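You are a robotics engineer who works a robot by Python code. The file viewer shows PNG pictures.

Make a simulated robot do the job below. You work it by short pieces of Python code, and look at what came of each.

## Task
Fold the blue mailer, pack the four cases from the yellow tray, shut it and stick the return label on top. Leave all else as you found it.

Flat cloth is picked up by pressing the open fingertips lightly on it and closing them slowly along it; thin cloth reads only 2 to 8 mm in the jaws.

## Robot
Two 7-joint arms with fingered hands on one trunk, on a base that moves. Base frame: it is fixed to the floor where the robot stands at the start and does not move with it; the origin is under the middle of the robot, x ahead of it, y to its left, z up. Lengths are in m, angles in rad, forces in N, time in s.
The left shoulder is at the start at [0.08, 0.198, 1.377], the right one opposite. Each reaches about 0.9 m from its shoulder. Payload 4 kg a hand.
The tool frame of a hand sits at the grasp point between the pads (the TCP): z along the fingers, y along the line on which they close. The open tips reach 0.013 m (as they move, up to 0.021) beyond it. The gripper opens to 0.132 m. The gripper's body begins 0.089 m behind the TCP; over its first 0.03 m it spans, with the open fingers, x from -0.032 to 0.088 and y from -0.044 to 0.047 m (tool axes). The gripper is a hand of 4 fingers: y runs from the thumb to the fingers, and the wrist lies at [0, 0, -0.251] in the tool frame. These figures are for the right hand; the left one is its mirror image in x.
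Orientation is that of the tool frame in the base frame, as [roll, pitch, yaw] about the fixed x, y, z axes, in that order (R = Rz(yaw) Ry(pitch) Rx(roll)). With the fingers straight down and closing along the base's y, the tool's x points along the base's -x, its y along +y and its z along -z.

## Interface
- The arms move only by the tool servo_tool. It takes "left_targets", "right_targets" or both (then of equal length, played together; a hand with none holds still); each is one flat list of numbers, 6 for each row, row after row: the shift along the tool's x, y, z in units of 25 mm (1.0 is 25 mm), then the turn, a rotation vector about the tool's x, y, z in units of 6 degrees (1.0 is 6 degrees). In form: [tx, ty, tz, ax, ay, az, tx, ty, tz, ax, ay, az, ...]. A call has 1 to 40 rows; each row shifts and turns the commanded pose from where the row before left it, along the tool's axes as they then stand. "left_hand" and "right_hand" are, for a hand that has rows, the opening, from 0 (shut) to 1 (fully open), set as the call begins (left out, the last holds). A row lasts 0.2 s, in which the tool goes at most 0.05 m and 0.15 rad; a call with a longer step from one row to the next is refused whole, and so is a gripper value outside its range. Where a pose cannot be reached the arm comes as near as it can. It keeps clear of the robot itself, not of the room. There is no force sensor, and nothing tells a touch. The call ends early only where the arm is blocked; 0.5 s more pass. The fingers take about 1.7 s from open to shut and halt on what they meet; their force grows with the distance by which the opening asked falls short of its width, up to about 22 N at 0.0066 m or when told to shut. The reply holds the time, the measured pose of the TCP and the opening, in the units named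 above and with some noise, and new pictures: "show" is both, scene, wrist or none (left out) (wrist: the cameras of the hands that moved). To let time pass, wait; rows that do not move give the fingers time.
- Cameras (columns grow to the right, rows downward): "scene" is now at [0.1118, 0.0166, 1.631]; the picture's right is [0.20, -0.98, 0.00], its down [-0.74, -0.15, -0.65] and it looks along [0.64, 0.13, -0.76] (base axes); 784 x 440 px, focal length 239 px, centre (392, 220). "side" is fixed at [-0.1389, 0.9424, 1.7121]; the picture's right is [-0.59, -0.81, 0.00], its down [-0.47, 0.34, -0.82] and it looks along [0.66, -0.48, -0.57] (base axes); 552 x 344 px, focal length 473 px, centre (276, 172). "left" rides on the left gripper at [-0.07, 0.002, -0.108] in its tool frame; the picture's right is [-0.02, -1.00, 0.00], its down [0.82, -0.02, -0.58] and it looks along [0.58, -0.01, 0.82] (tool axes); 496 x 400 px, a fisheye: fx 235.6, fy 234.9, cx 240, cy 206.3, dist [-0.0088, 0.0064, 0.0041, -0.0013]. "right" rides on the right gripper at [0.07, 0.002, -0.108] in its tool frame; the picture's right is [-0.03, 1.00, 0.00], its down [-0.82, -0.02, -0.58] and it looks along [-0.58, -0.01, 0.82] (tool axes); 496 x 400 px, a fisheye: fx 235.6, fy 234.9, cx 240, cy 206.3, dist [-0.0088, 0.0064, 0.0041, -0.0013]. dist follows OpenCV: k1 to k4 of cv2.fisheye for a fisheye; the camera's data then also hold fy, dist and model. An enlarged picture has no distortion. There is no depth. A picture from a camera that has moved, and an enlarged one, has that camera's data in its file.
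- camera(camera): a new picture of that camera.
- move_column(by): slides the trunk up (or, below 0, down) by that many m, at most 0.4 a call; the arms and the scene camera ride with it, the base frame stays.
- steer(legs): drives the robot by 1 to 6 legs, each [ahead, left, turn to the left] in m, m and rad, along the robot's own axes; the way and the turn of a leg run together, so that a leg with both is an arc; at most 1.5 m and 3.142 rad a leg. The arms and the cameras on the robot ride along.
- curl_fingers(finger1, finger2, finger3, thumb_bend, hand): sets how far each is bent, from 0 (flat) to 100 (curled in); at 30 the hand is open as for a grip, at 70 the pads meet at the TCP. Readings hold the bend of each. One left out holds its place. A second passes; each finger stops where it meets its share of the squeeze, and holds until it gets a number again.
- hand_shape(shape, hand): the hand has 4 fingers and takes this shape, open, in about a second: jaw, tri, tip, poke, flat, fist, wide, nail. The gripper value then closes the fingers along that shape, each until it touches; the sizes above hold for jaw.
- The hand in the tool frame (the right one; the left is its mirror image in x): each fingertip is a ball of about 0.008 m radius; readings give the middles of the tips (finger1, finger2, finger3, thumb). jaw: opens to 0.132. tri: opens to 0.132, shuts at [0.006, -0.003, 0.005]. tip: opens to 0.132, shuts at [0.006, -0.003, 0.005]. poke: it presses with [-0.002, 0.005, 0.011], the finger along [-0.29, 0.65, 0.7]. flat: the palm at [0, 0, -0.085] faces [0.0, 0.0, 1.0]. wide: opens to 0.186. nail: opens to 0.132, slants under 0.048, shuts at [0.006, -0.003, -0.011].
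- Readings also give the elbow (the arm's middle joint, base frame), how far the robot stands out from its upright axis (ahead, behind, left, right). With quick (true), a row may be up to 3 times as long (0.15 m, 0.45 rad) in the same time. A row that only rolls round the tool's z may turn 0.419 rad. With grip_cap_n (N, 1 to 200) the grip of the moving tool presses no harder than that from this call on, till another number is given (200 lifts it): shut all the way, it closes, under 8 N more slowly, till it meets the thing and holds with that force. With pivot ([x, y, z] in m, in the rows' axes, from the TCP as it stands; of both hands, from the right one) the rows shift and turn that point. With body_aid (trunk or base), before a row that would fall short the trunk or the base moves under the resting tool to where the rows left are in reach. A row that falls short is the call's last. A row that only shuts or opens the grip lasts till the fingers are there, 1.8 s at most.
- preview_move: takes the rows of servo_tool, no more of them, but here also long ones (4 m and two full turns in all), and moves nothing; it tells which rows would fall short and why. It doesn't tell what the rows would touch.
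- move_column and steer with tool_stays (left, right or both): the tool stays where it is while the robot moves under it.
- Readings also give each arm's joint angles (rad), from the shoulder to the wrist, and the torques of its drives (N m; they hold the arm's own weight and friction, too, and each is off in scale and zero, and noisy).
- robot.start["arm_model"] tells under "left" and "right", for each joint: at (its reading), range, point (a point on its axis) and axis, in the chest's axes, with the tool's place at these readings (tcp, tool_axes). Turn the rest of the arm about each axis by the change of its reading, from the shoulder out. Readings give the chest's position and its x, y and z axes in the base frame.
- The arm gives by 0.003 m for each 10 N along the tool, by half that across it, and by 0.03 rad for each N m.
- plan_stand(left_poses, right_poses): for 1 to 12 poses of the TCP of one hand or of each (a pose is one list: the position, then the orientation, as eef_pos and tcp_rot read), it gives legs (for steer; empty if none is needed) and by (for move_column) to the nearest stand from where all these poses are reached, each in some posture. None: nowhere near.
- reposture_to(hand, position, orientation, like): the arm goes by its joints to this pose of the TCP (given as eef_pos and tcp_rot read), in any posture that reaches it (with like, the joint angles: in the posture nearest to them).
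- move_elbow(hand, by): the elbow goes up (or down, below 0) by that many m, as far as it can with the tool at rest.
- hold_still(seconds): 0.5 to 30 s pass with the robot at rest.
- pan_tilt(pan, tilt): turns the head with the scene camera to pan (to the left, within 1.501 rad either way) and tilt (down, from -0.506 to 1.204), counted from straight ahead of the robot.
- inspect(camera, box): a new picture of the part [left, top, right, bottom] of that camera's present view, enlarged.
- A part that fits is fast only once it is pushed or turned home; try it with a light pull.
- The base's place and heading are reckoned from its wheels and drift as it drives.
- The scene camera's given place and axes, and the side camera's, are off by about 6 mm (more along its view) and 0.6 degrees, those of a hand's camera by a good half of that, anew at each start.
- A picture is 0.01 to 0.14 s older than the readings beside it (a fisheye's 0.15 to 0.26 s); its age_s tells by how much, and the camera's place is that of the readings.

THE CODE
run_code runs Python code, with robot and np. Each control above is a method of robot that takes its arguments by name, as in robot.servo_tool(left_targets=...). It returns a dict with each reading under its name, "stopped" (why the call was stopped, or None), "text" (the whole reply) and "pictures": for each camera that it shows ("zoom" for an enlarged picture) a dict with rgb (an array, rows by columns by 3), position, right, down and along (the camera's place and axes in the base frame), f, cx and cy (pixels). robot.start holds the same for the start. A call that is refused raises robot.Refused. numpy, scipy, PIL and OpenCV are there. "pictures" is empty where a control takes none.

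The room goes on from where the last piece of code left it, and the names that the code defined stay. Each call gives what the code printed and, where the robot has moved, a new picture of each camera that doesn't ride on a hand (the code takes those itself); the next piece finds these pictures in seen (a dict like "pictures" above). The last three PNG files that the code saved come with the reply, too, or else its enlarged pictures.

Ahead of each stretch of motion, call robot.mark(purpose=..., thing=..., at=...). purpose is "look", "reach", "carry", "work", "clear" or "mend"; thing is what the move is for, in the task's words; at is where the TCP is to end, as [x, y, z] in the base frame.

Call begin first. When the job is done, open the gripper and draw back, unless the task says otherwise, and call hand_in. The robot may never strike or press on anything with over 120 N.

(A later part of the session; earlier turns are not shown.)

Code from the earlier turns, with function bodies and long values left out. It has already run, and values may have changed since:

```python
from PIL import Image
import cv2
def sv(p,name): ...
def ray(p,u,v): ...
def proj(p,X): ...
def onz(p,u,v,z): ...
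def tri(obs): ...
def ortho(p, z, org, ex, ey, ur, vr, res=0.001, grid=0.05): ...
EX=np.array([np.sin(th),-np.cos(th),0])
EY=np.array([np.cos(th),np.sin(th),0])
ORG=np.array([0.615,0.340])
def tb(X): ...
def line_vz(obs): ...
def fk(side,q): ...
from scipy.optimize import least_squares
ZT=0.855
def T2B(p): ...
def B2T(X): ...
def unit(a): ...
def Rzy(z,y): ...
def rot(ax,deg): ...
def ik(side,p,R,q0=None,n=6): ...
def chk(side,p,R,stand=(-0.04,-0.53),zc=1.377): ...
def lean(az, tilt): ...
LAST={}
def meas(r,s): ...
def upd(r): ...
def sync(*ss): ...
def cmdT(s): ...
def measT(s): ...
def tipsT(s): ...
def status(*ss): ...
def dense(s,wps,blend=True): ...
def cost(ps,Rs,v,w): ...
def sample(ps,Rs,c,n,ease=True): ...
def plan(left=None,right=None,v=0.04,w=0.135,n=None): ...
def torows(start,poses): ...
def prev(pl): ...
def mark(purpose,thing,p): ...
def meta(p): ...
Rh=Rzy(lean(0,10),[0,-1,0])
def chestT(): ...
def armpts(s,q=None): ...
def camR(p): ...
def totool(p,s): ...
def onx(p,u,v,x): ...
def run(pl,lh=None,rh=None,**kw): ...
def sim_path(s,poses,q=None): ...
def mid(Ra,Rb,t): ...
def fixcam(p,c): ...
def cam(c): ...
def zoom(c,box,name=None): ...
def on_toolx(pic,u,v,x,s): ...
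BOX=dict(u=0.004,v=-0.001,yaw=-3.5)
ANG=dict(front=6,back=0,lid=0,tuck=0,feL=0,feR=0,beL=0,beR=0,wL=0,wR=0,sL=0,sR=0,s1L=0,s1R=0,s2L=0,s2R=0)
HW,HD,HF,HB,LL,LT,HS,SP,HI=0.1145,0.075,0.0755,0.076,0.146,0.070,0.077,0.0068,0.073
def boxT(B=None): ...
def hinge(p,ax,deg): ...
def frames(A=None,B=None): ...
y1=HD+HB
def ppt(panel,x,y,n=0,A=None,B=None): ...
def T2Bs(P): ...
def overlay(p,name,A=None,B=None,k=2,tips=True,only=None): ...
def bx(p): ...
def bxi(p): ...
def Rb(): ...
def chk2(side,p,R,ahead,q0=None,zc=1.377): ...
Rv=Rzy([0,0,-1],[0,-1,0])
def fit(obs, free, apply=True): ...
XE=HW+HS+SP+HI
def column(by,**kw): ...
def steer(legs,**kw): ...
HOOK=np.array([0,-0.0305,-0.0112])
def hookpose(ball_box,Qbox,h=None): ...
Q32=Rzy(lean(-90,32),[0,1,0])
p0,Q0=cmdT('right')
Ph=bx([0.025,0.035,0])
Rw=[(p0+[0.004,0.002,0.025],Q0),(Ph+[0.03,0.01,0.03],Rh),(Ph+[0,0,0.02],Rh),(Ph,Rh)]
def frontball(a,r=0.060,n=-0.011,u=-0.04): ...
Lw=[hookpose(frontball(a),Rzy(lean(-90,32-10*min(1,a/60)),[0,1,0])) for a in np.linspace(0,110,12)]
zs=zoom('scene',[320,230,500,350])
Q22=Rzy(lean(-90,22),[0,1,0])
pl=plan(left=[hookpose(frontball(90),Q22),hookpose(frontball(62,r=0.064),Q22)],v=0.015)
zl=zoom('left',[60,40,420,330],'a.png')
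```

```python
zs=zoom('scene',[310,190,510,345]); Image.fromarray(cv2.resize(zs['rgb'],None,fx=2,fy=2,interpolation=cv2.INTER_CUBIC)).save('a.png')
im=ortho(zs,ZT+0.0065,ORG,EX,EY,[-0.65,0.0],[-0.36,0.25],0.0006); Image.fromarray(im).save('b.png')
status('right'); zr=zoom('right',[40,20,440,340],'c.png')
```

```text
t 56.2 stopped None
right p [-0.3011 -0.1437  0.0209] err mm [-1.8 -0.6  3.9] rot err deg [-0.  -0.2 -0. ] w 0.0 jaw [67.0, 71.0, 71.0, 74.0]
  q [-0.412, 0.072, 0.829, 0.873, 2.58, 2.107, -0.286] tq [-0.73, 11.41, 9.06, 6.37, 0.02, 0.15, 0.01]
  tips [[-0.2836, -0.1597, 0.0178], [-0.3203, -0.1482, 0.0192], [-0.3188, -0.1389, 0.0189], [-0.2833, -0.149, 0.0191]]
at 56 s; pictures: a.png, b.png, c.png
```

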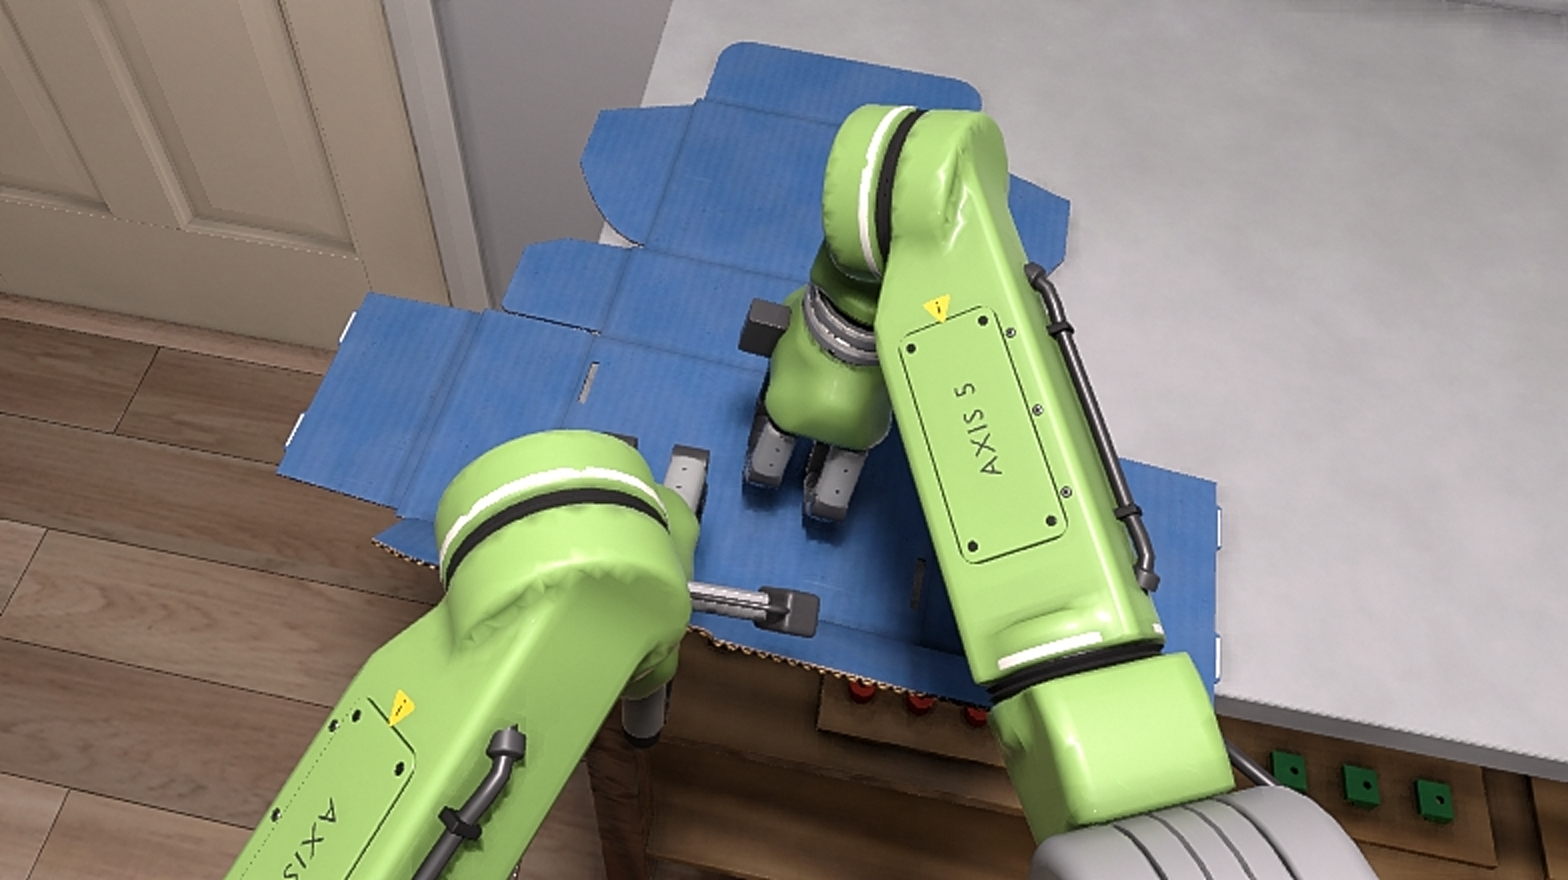

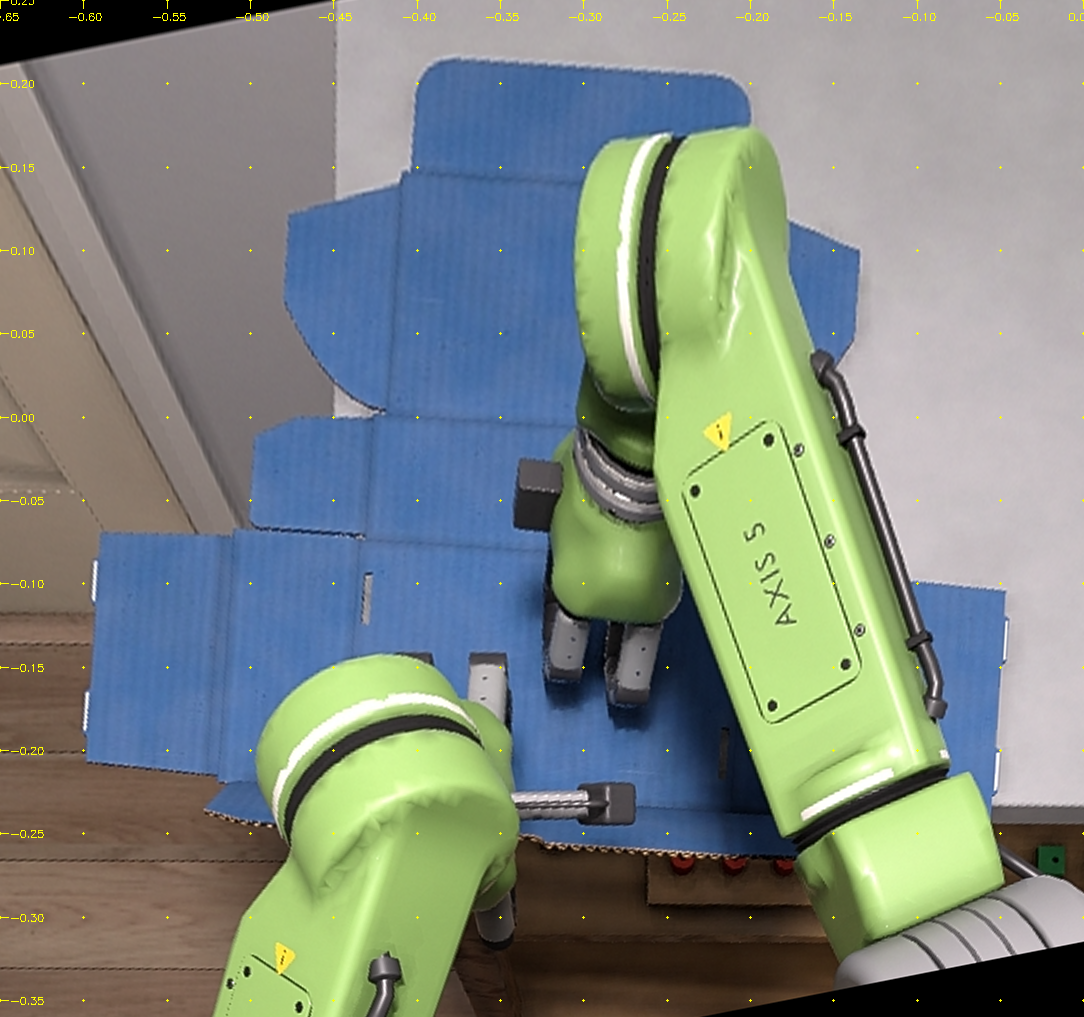

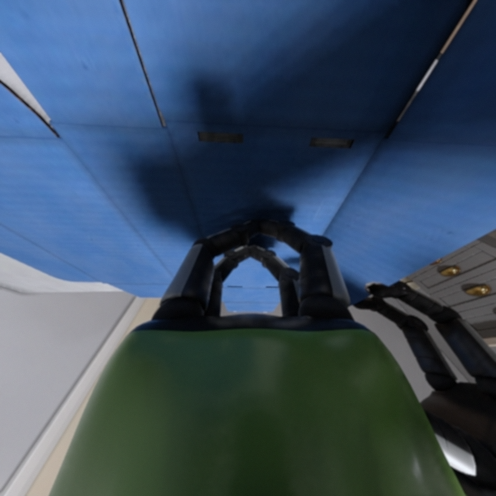

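```python
ANG['front']=70
fit([(zs,368/2,292/2,'s2L',-XE,.0695),(zs,278/2,473/2,'s2L',-XE,-.0695),(zs,1216/2,483/2,'s2R',XE,.0695),(zs,1069/2,202/2,'wR',.171,y1+.117),(zs,600/2,111/2,'wL',-.171,y1+.117),(zs,373/2,540/2,'feL',-.183,-HD-.057)],['u','v','yaw','front'])
BOX['u']-=0.002; BOX['v']-=0.001
zl=zoom('left',[60,40,420,330]); overlay(zl,'a.png')
```

```text
{'u': -322.7, 'v': -157.2, 'yaw': -3.7, 'front': 51.5} res mm [ 0.4  0.1 -1.8  1.7 -0.  -0.1  0.7 -1.1  1.3 -1.3 -0.5 -0.1]
at 56 s; pictures: a.png
```

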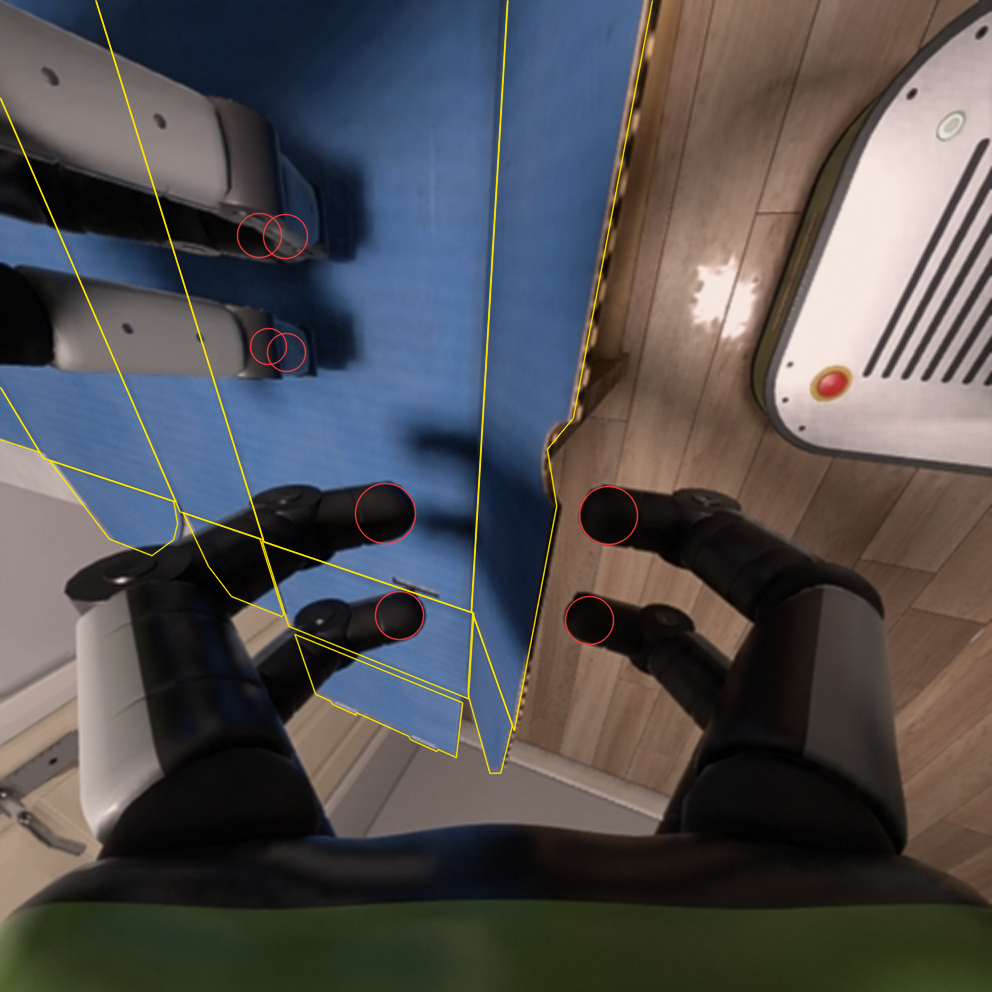

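```python
def bxz(u,v,z): 
    P=bx([u,v,0]); P[2]=z; return P
p0,Q0=cmdT('right'); Rhb=Rb()@Rh
mark('work','front wall of the blue mailer',hookpose(frontball(150,u=-0.055),Q22)[0])
pl=plan(right=[(p0+[0,0,0.014],Q0),(bxz(0.065,0.05,0.031),Rhb),(bxz(0.065,0.05,0.018),Rhb)],
        left=[hookpose([-0.055,-0.135,0.038],Q22),hookpose(frontball(47,u=-0.055),Q22)],v=0.015)
run(pl); status('right')
Lw=[hookpose(frontball(a,u=-0.055),Q22) for a in np.linspace(55,155,11)]
pl=plan(left=Lw,v=0.014); print(prev(pl)[:40]); run(pl); status()
ANG['front']=150
zl=zoom('left',[60,40,420,330]); overlay(zl,'a.png')
```

```text
t 57.8 stopped None
right p [-0.2587 -0.115   0.0202] err mm [-2.1 -2.5  2.2] rot err deg [0.1 0.  0.2] w 0.0 jaw [67.0, 71.0, 71.0, 74.0]
  q [-0.305, 0.115, 0.805, 0.845, 2.592, 2.096, -0.325] tq [-0.85, 13.26, 9.45, 7.1, 0.04, -0.25, -0.02]
  tips [[-0.2415, -0.1325, 0.016], [-0.2782, -0.1183, 0.0186], [-0.2761, -0.1091, 0.0183], [-0.2412, -0.1224, 0.0162]]
every row is in reach
left fingertips at
t 60.3 stopped None
left p [-0.38   -0.1487  0.0447] err mm [-0.9 -1.2  0.3] rot err deg [ 0.1 -0.3  0. ] w 0.0437 nail [60.0, 60.0, 60.0, 44.0]
  q [-0.229, -0.415, 0.911, 1.443, 0.546, -1.89, 0.763] tq [-0.11, 3.7, 9.68, 7.57, 0.26, 0.62, -0.14]
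  tips [[-0.3606, -0.1265, 0.0665], [-0.3966, -0.1234, 0.0659], [-0.3996, -0.1797, 0.0436], [-0.3642, -0.1825, 0.0434]]
right p [-0.2587 -0.1144  0.02  ] err mm [-2.1 -1.9  2. ] rot err deg [ 0.1 -0.2  0.2] w 0.0 jaw [67.0, 71.0, 71.0, 74.0]
  q [-0.307, 0.115, 0.805, 0.845, 2.59, 2.094, -0.325] tq [-0.8, 12.2, 9.22, 6.63, 0.28, 0.33, 0.02]
  tips [[-0.2423, -0.1305, 0.016], [-0.2781, -0.1178, 0.0183], [-0.2761, -0.1086, 0.018], [-0.2416, -0.1205, 0.0167]]
at 60 s; pictures: scene, side, a.png
```

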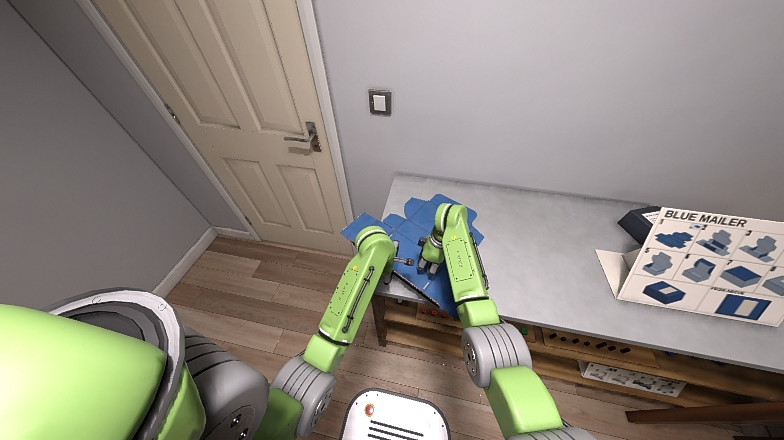

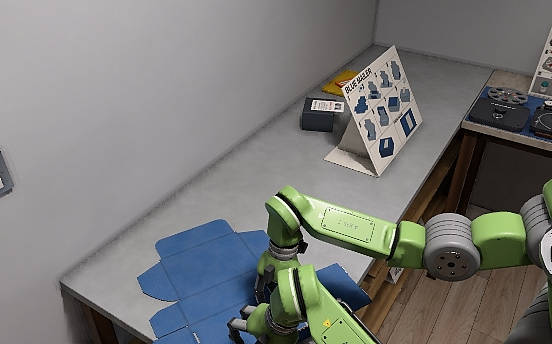

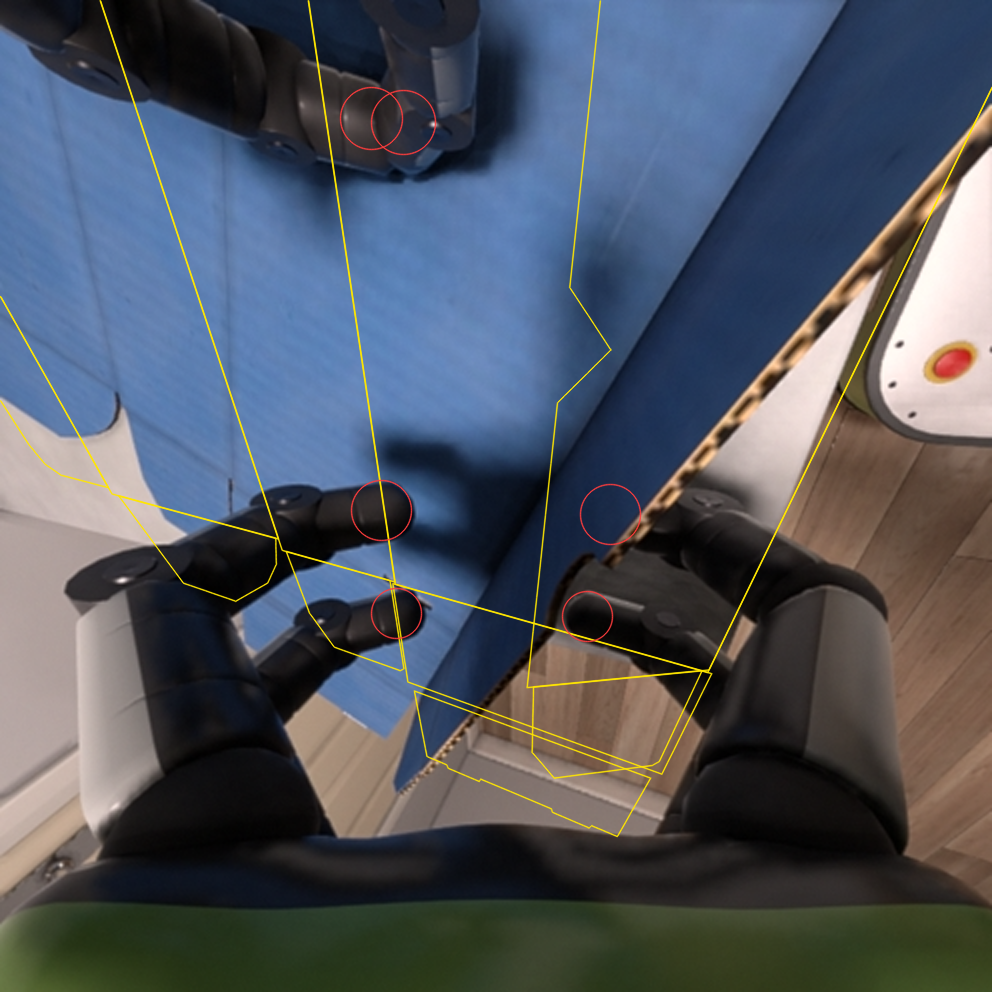

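```python
zs=zoom('scene',[320,185,520,340]); Image.fromarray(cv2.resize(zs['rgb'],None,fx=2,fy=2,interpolation=cv2.INTER_CUBIC)).save('a.png')
im=ortho(zs,ZT+0.0065,ORG,EX,EY,[-0.6,0.05],[-0.4,0.3],0.0007); Image.fromarray(im).save('b.png')
```

```text
at 60 s; pictures: a.png, b.png
```

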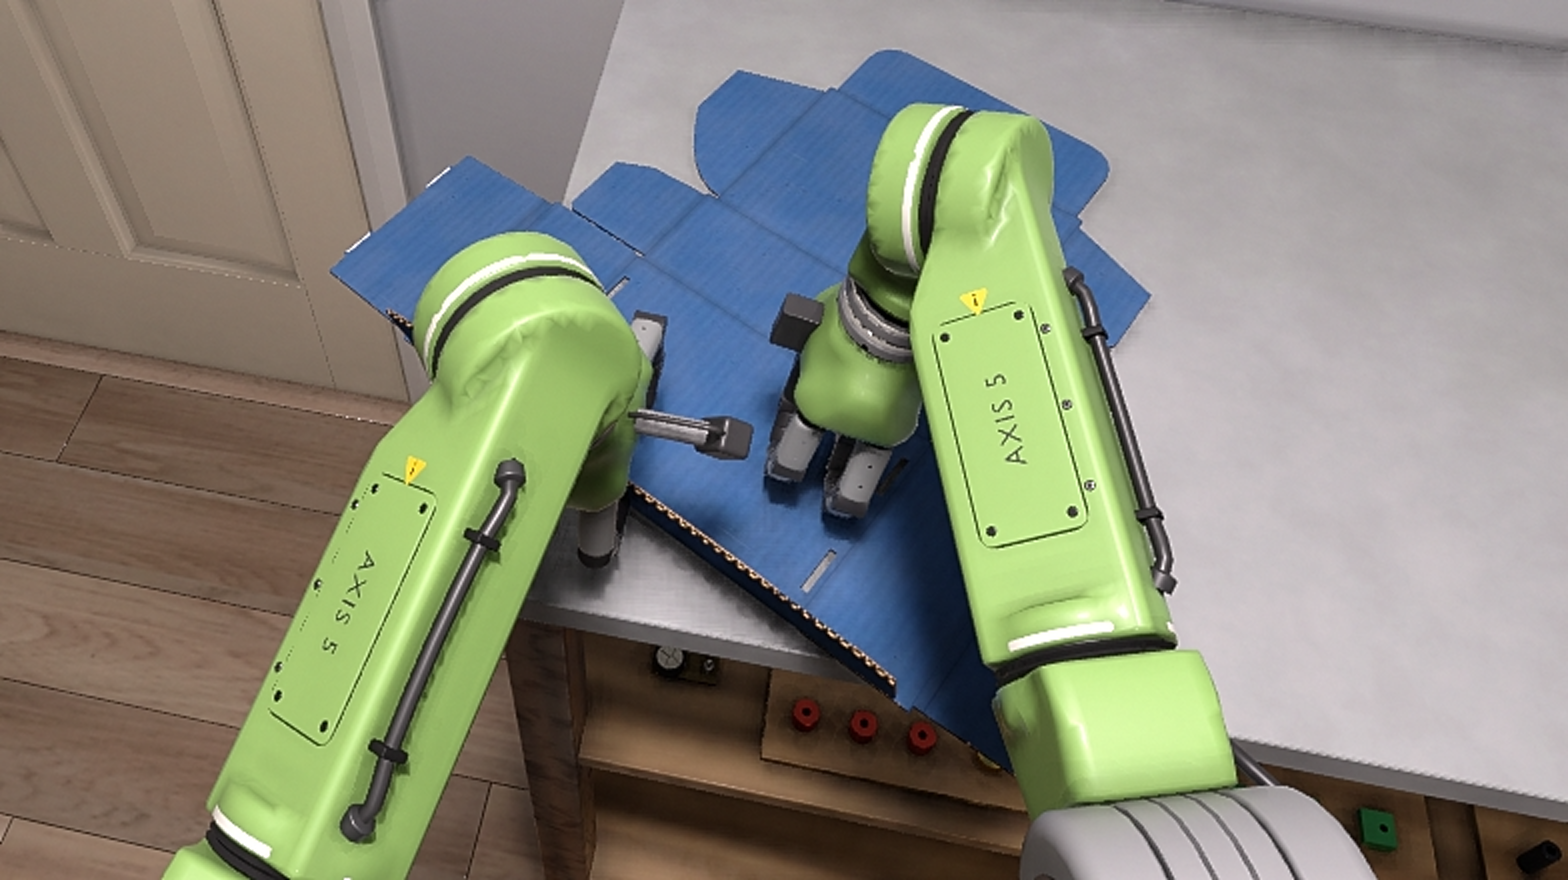

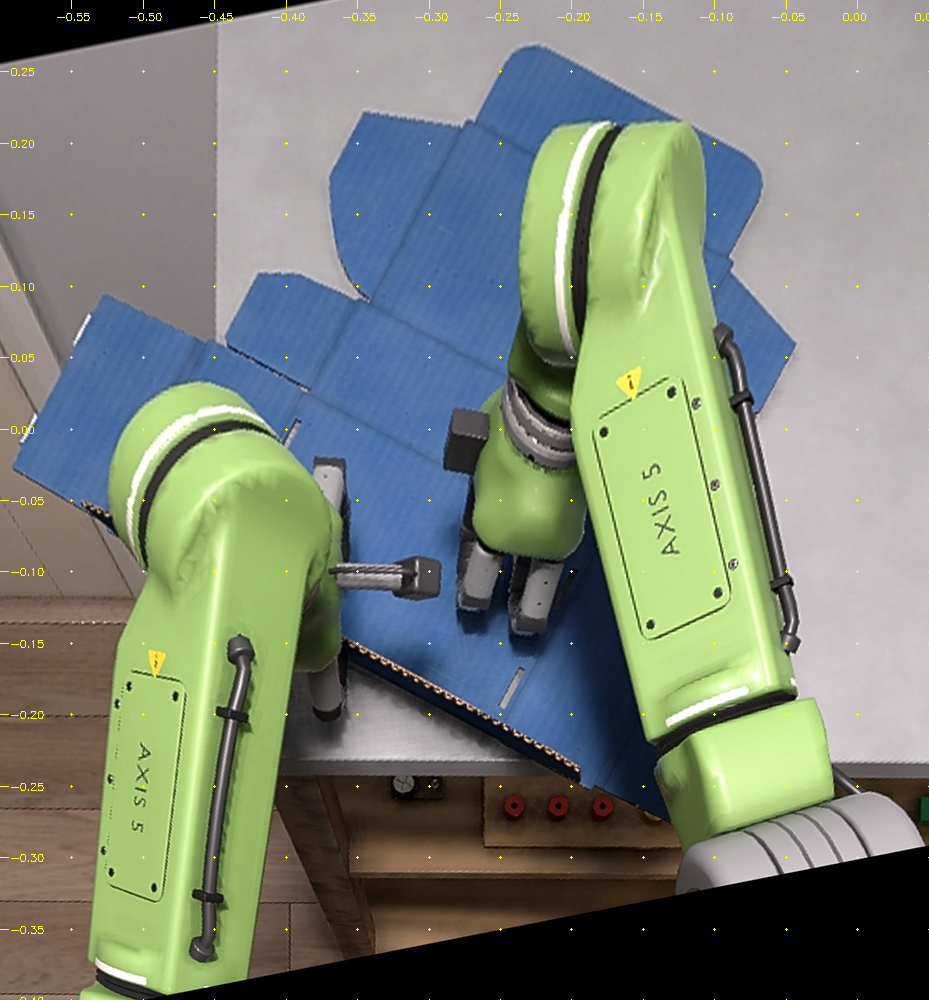

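```python
BOX.update(u=-0.32,v=-0.095,yaw=-28); ANG['front']=68
fit([(zs,467/2,155/2,'s2L',-XE,.0695),(zs,331/2,270/2,'s2L',-XE,-.0695),(zs,1150/2,298/2,'wR',.171,y1+.117),(zs,738/2,70/2,'wL',-.171,y1+.117),(zs,893/2,686/2,'feR',.183,-HD-.057)],['u','v','yaw','front'])
BOX['u']-=0.002; BOX['v']-=0.001
p0,Q0=cmdT('right'); Qb=Rb()@Rv
mark('mend','base of the blue mailer',bxz(0.045,0.10,0.012))
pl=plan(right=[(p0+[0,0,0.02],Q0),(bxz(0.05,0.08,0.045),mid(Q0,Qb,0.6)),(bxz(0.045,0.10,0.036),Qb)],v=0.012,w=0.08,n=8); print(prev(pl)[:40])
run(pl,rh=1.0); print(LAST['right_grip_width'])
run(plan(right=[(bxz(0.045,0.10,0.012),Qb)],v=0.008)); status()
zl=zoom('left',[60,40,420,330]); overlay(zl,'a.png')
zs=zoom('scene',[320,185,520,340]); overlay(zs,'b.png',k=1,tips=False)
```

```text
{'u': -321.1, 'v': -96.8, 'yaw': -28.4, 'front': 74.0} res mm [ 1.1  0.2 -2.9  0.9  1.  -1.4  1.5  0.3 -0.7 -0.5]
every row is in reach
right fingertips a
0.1314
t 64.4 stopped None
left p [-0.3784 -0.1499  0.0465] err mm [ 0.8 -2.4  2.1] rot err deg [ 0.2 -0.3  0. ] w 0.0437 nail [60.0, 60.0, 60.0, 44.0]
  q [-0.23, -0.414, 0.909, 1.443, 0.545, -1.888, 0.764] tq [0.4, 3.93, 9.68, 6.8, 0.13, 0.21, -0.12]
  tips [[-0.3589, -0.1277, 0.0683], [-0.395, -0.1246, 0.0677], [-0.398, -0.1809, 0.0454], [-0.3623, -0.1826, 0.0442]]
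right p [-0.2383 -0.0316  0.0208] err mm [-2.3 -0.4  8.8] rot err deg [0.4 0.2 0.1] w 0.132 jaw [29.0, 29.0, 30.0, 30.0]
  q [-0.298, 0.641, 0.412, 0.541, 2.517, 1.934, 0.159] tq [-0.34, 12.87, 6.88, 4.62, -0.28, -0.3, -0.02]
  tips [[-0.2578, -0.1058, 0.015], [-0.2899, -0.0891, 0.0151], [-0.2199, 0.0414, 0.0151], [-0.1876, 0.025, 0.0167]]
at 64 s; pictures: scene, side, a.png, b.png
```

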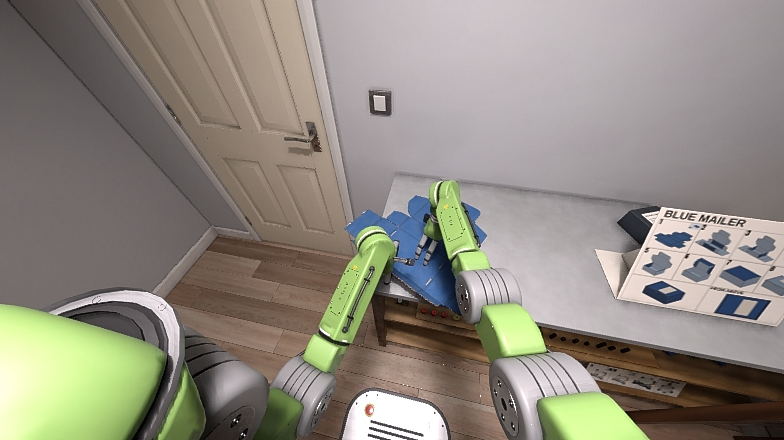

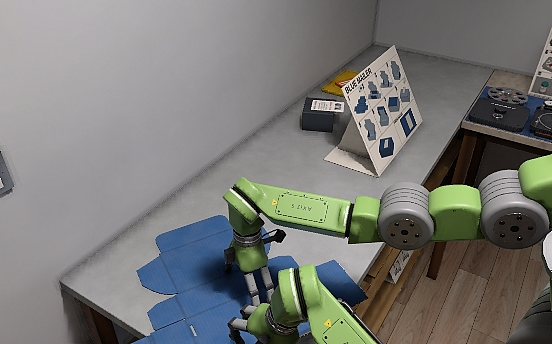

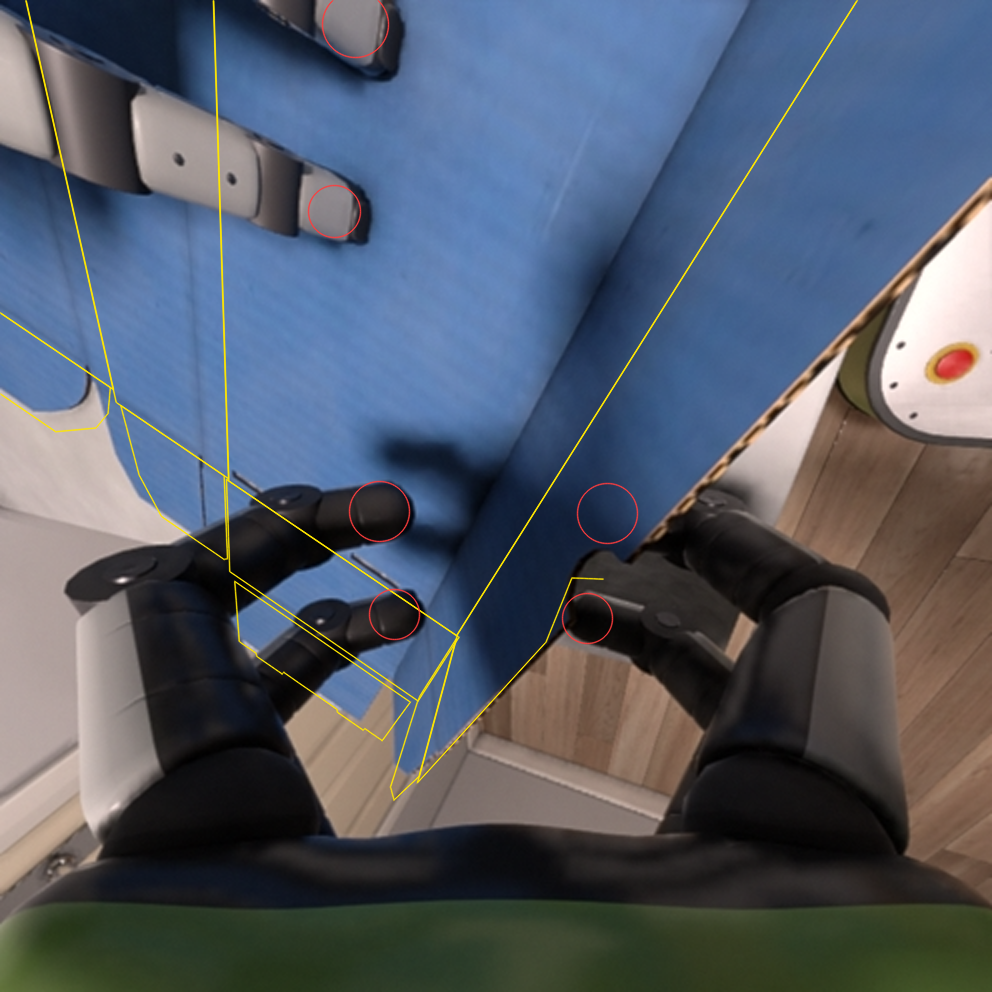

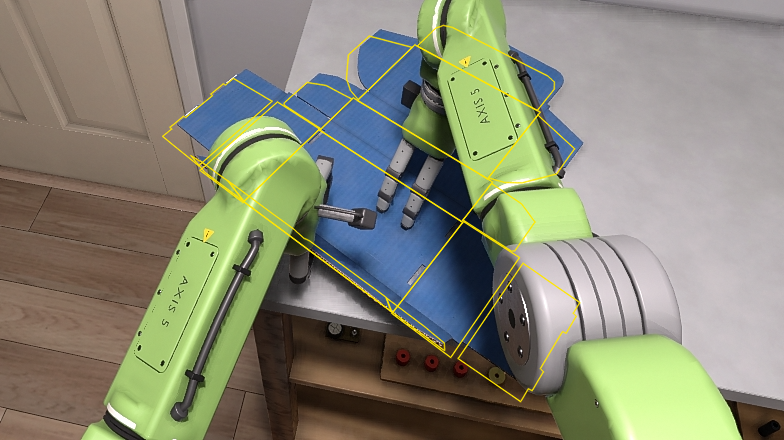

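```python
fit([(zs,246,70,'s2L',-XE,.0695),(zs,177,126,'s2L',-XE,-.0695),(zs,582,146,'wR',.171,y1+.117),(zs,381,29,'wL',-.171,y1+.117),(zl,636/2,552/2,'front',.011,-HD-HF),(zl,548/2,642/2,'front',-.011,-HD-HF)],['u','v','yaw','front'])
BOX['u']-=0.001; BOX['v']-=0.001
overlay(zl,'a.png')
print([bxi(t).round(4) for t in tipsT('left')],[bxi(t).round(4) for t in tipsT('right')])
```

```text
{'u': -313.3, 'v': -83.3, 'yaw': -29.7, 'front': 57.5} res mm [-0.2 -0.1 -2.7 -0.8  2.6 -1.  -0.   2.5 -3.7  2.9  3.2 -4.1]
[array([-0.0172, -0.0598,  0.0603]), array([-0.0501, -0.0749,  0.0597]), array([-0.0248, -0.1253,  0.0374]), array([ 0.0071, -0.1091,  0.0362])] [array([0.0597, 0.0094, 0.007 ]), array([0.0236, 0.008 , 0.0071]), array([0.0196, 0.1561, 0.0071]), array([0.0558, 0.1578, 0.0087])]
at 64 s; pictures: a.png
```

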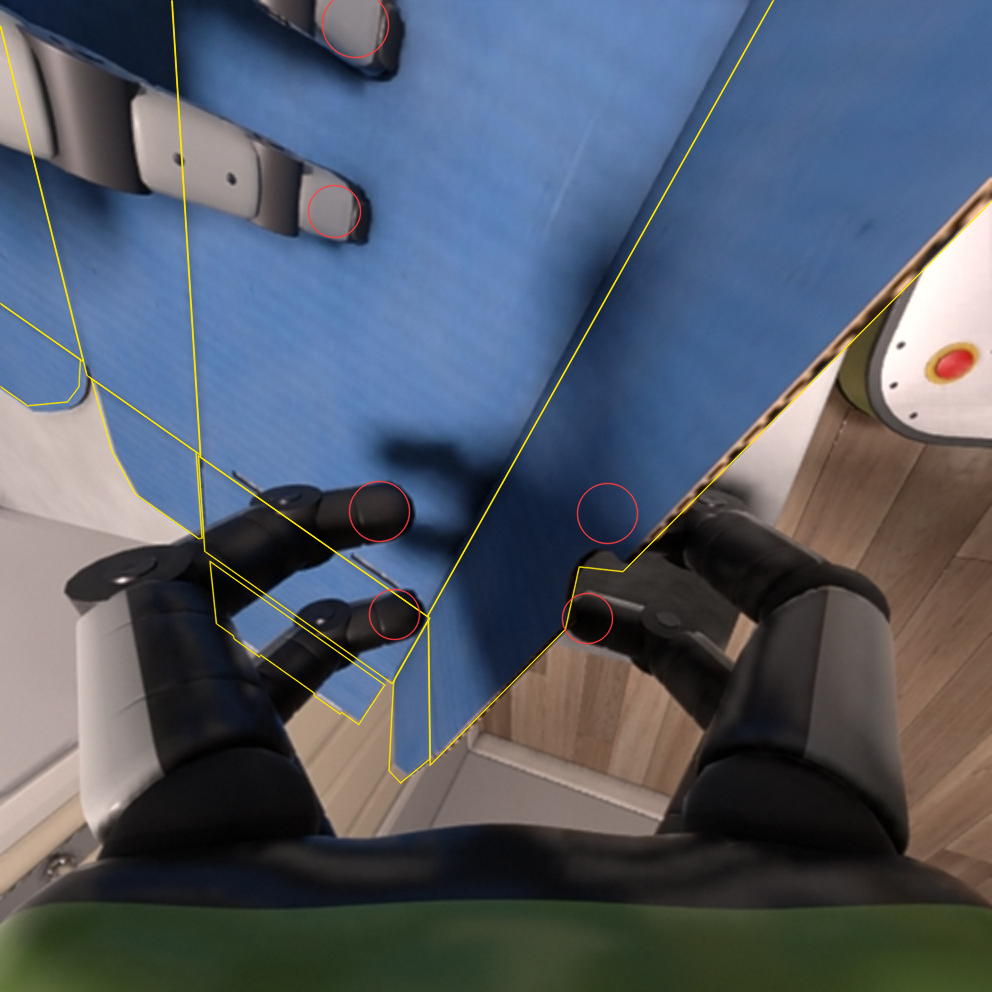

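```python
BOX['v']+=0.001
p0,Q0=cmdT('left'); Qe=Rb()@Q22
Lw=[]
for a,u,r_,f in[(56,-0.022,0.054,0.45),(62,-0.036,0.058,0.8),(75,-0.046,0.06,1)]+[(a,-0.05,0.06,1) for a in np.linspace(85,162,9)]:
    Q=mid(Q0,Qe,f); Lw.append((bx(frontball(a,r=r_,u=u))-Q@HOOK,Q))
pr,Qr=cmdT('right')
pl=plan(left=Lw,v=0.013,w=0.1); pl['right']=[(pr-[0,0,0.002],Qr)]*len(pl['left']); print(prev(pl)[:40])
mark('work','front wall of the blue mailer',Lw[-1][0])
run(pl); status()
ANG['front']=158
zl=zoom('left',[60,40,420,330]); overlay(zl,'a.png')
```

```text
every row is in reach
left fingertips at
t 67.7 stopped None
left p [-0.3554 -0.0527  0.0481] err mm [-3.1 -3.8 10.1] rot err deg [ 0.2  0.3 -0.2] w 0.0444 nail [60.0, 60.0, 62.0, 45.0]
  q [-0.143, 0.026, 0.742, 1.11, 0.714, -1.84, 0.222] tq [-1.3, 5.11, 6.15, 2.85, 1.32, 1.37, -0.03]
  tips [[-0.3279, -0.0416, 0.0696], [-0.3588, -0.0228, 0.0694], [-0.387, -0.0712, 0.0492], [-0.3554, -0.0873, 0.0495]]
right p [-0.2381 -0.0317  0.0213] err mm [-2.1 -0.6 11.3] rot err deg [ 0.   0.2 -0.3] w 0.1304 jaw [31.0, 31.0, 29.0, 31.0]
  q [-0.293, 0.658, 0.421, 0.499, 2.527, 1.92, 0.169] tq [-2.09, 11.71, 5.0, 3.33, 0.26, 0.4, -0.09]
  tips [[-0.2566, -0.1032, 0.0148], [-0.2891, -0.0857, 0.0152], [-0.2179, 0.0423, 0.0156], [-0.1869, 0.0239, 0.0159]]
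at 68 s; pictures: scene, side, a.png
```

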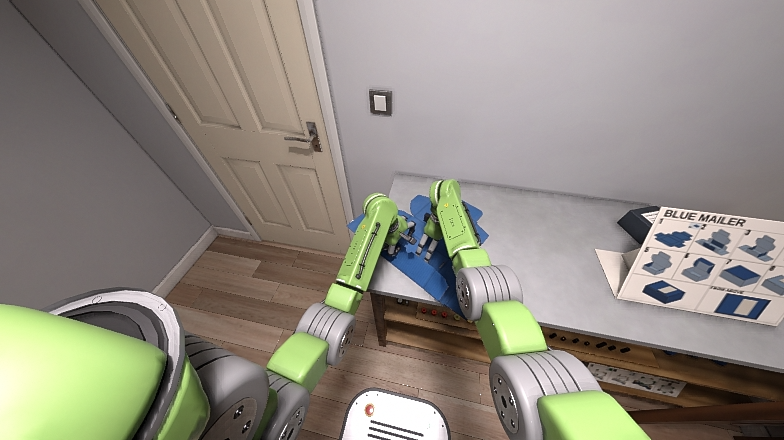

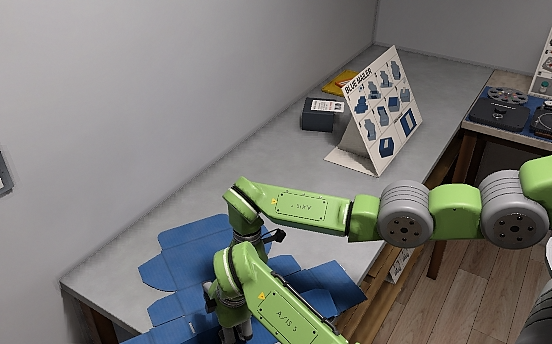

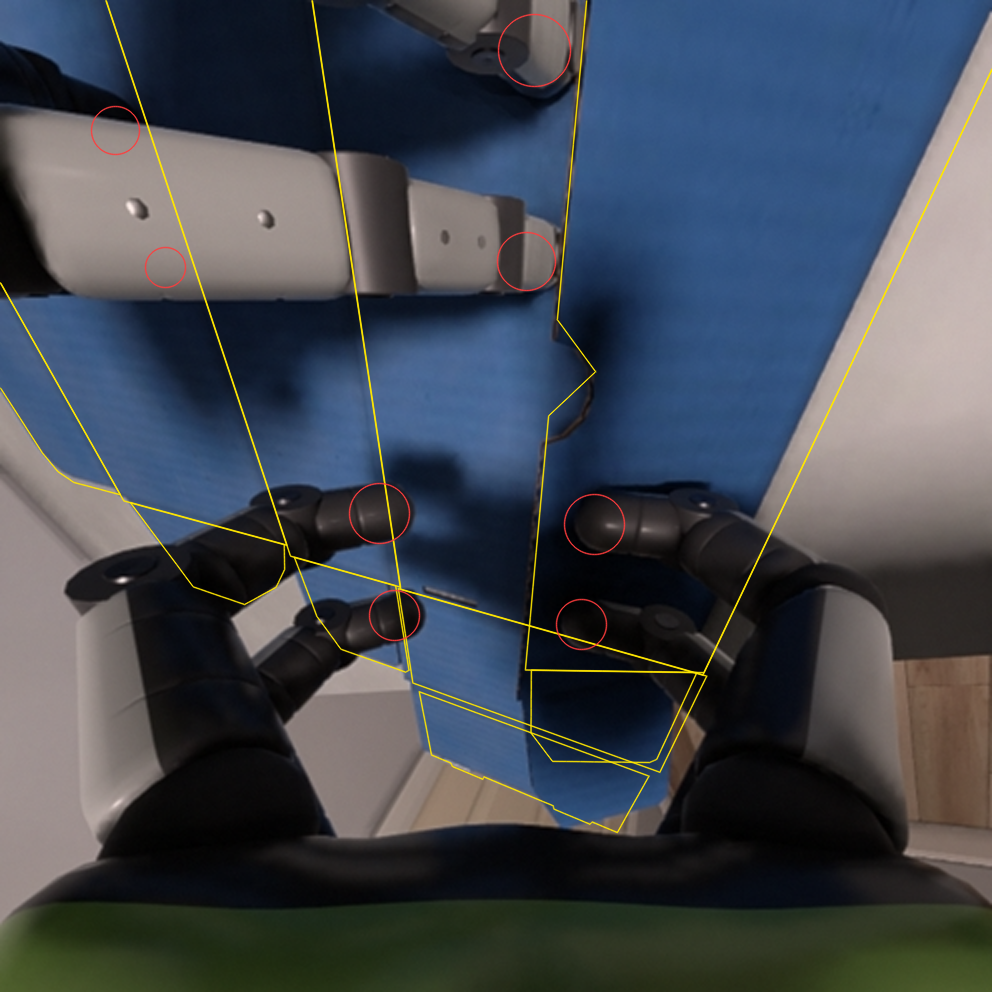

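```python
Lw=[hookpose(frontball(a,u=-0.05),Q22) for a in (150,130,110,90,68)]
run(plan(left=Lw,v=0.02)); status('left')
ANG['front']=85
zl=zoom('left',[60,40,420,330]); overlay(zl,'a.png')
zs=zoom('scene',[320,185,520,340]); overlay(zs,'b.png',k=2,tips=False)
```

```text
t 70.1 stopped None
left p [-0.3952 -0.126   0.0612] err mm [-0.1 -2.2  0.6] rot err deg [0.3 0.  0. ] w 0.043 nail [60.0, 60.0, 60.0, 44.0]
  q [-0.063, -0.311, 0.909, 1.381, 0.819, -1.984, 0.237] tq [0.26, 4.27, 9.95, 6.84, 0.32, 0.23, -0.15]
  tips [[-0.3679, -0.1148, 0.0829], [-0.3989, -0.0961, 0.0826], [-0.4274, -0.1453, 0.0586], [-0.3945, -0.1638, 0.0584]]
at 70 s; pictures: scene, side, a.png, b.png
```

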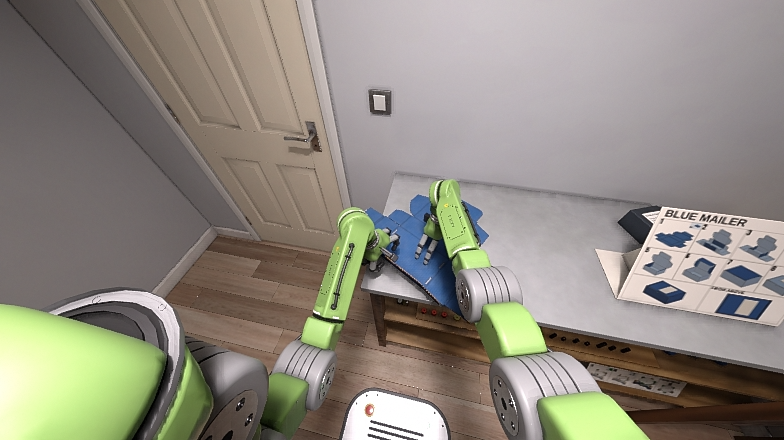

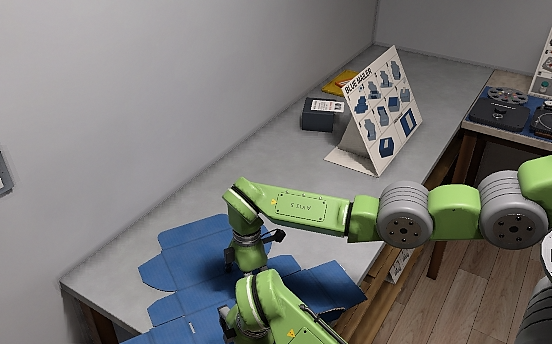

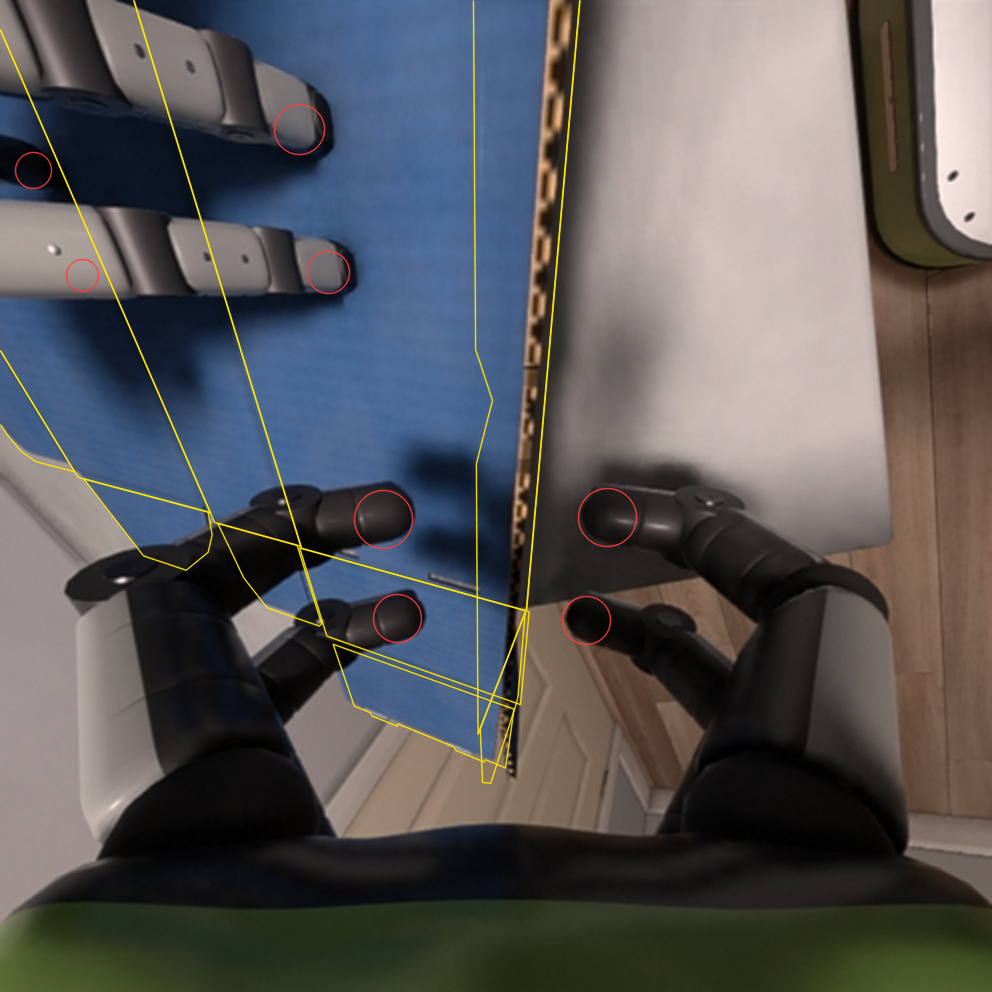

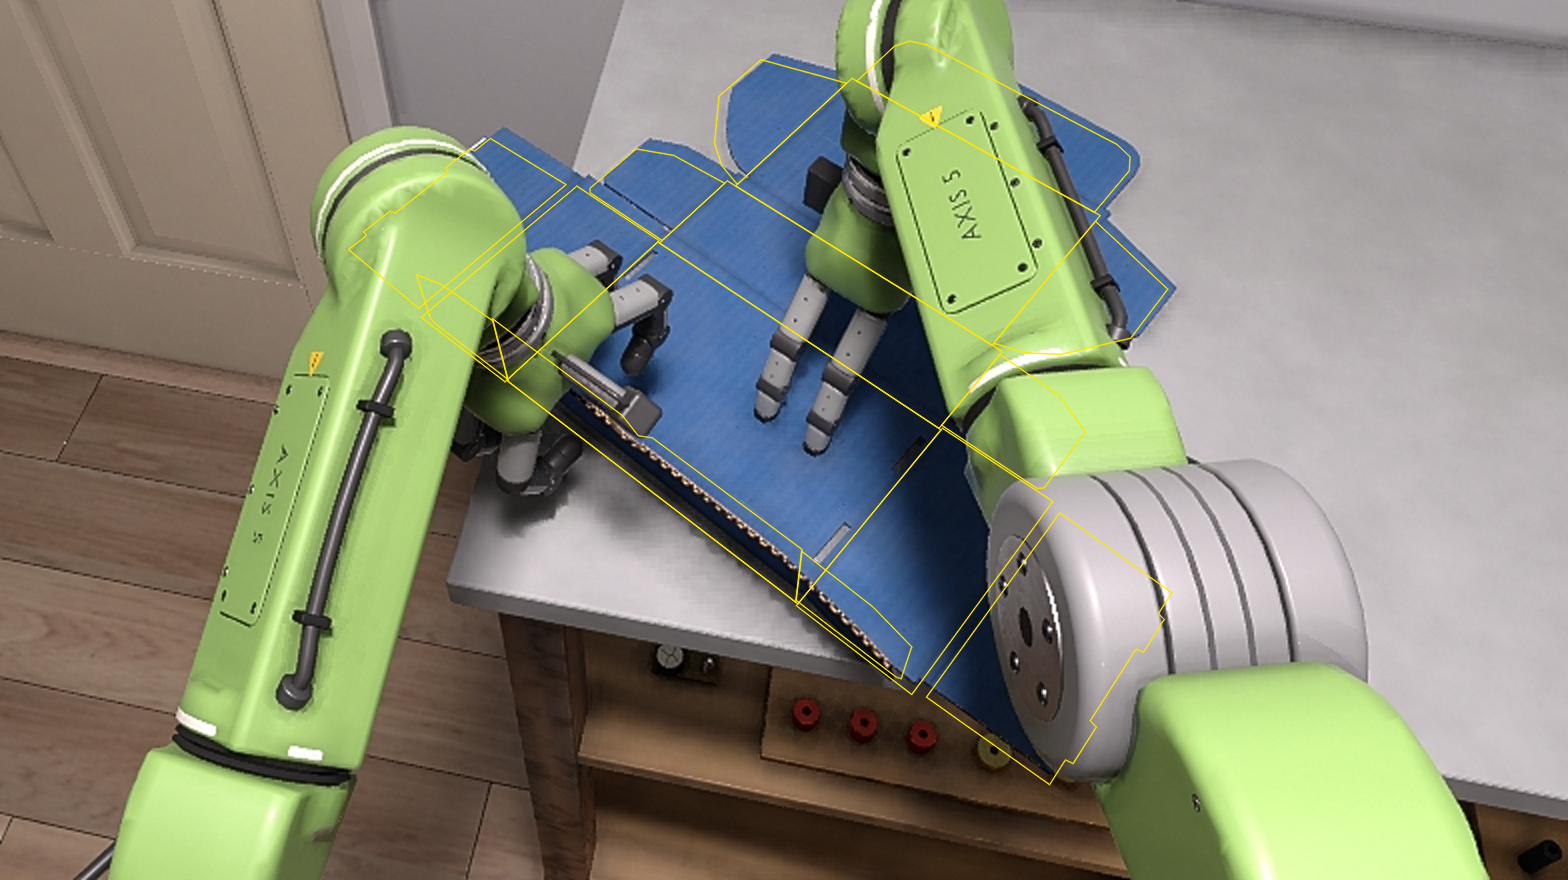

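```python
def fit(obs,free,apply=True):
    def unpack(x):
        B=dict(BOX);A={}
        for k,val in zip(free,x):
            if k in('u','v'): B[k]=val/1000
            elif k=='yaw': B[k]=val
            else: A[k]=val
        return A,B
    def f(x):
        A,B=unpack(x); F=frames(A,B); o=[]
        for p,px,py,pn,a,b in obs:
            if np.ndim(a)==0:
                X=T2B((F[pn]@[a,b,0,1])[:3]); o+=list((proj(p,X)-[px,py])/p['f']*((X-p['position'])@p['along'])*1000)
            else:
                X=T2B((F[pn]@[a[0],a[1],0,1])[:3]); Y=T2B((F[pn]@[b[0],b[1],0,1])[:3]); c,d=ray(p,px,py); n=unit(np.cross(d,Y-X)); o.append(n@(X-c)*1000)
        return np.array(o)
    x0=[BOX[k]*1000 if k in('u','v') else BOX[k] if k=='yaw' else ANG[k] for k in free]
    r=least_squares(f,x0); A,B=unpack(r.x)
    if apply: BOX.update(B); ANG.update(A)
    print(dict(zip(free,r.x.round(1).tolist())),'res mm',r.fun.round(1))
FT=((-.113,-HD-HF),(.113,-HD-HF))
fit([(zs,502/2,128/2,'s2L',-XE,.0695),(zs,1176/2,289/2,'wR',.171,y1+.117),(zs,773/2,54/2,'wL',-.171,y1+.117),(zs,1050/2,778/2,'s2R',XE,-.0695),
     (zs,700/2,487/2,'front',*FT),(zs,780/2,549/2,'front',*FT),(zl,548/2,20/2,'front',*FT),(zl,511/2,560/2,'front',*FT)],['u','v','yaw','front'])
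overlay(zl,'a.png'); overlay(zs,'b.png',tips=False)
```

```text
{'u': -310.9, 'v': -76.6, 'yaw': -30.7, 'front': 74.0} res mm [ 0.2  1.2  0.  -1.   0.   0.5 -0.3 -0.3  2.1  2.1 -1.9 -2.2]
at 70 s; pictures: a.png, b.png
```

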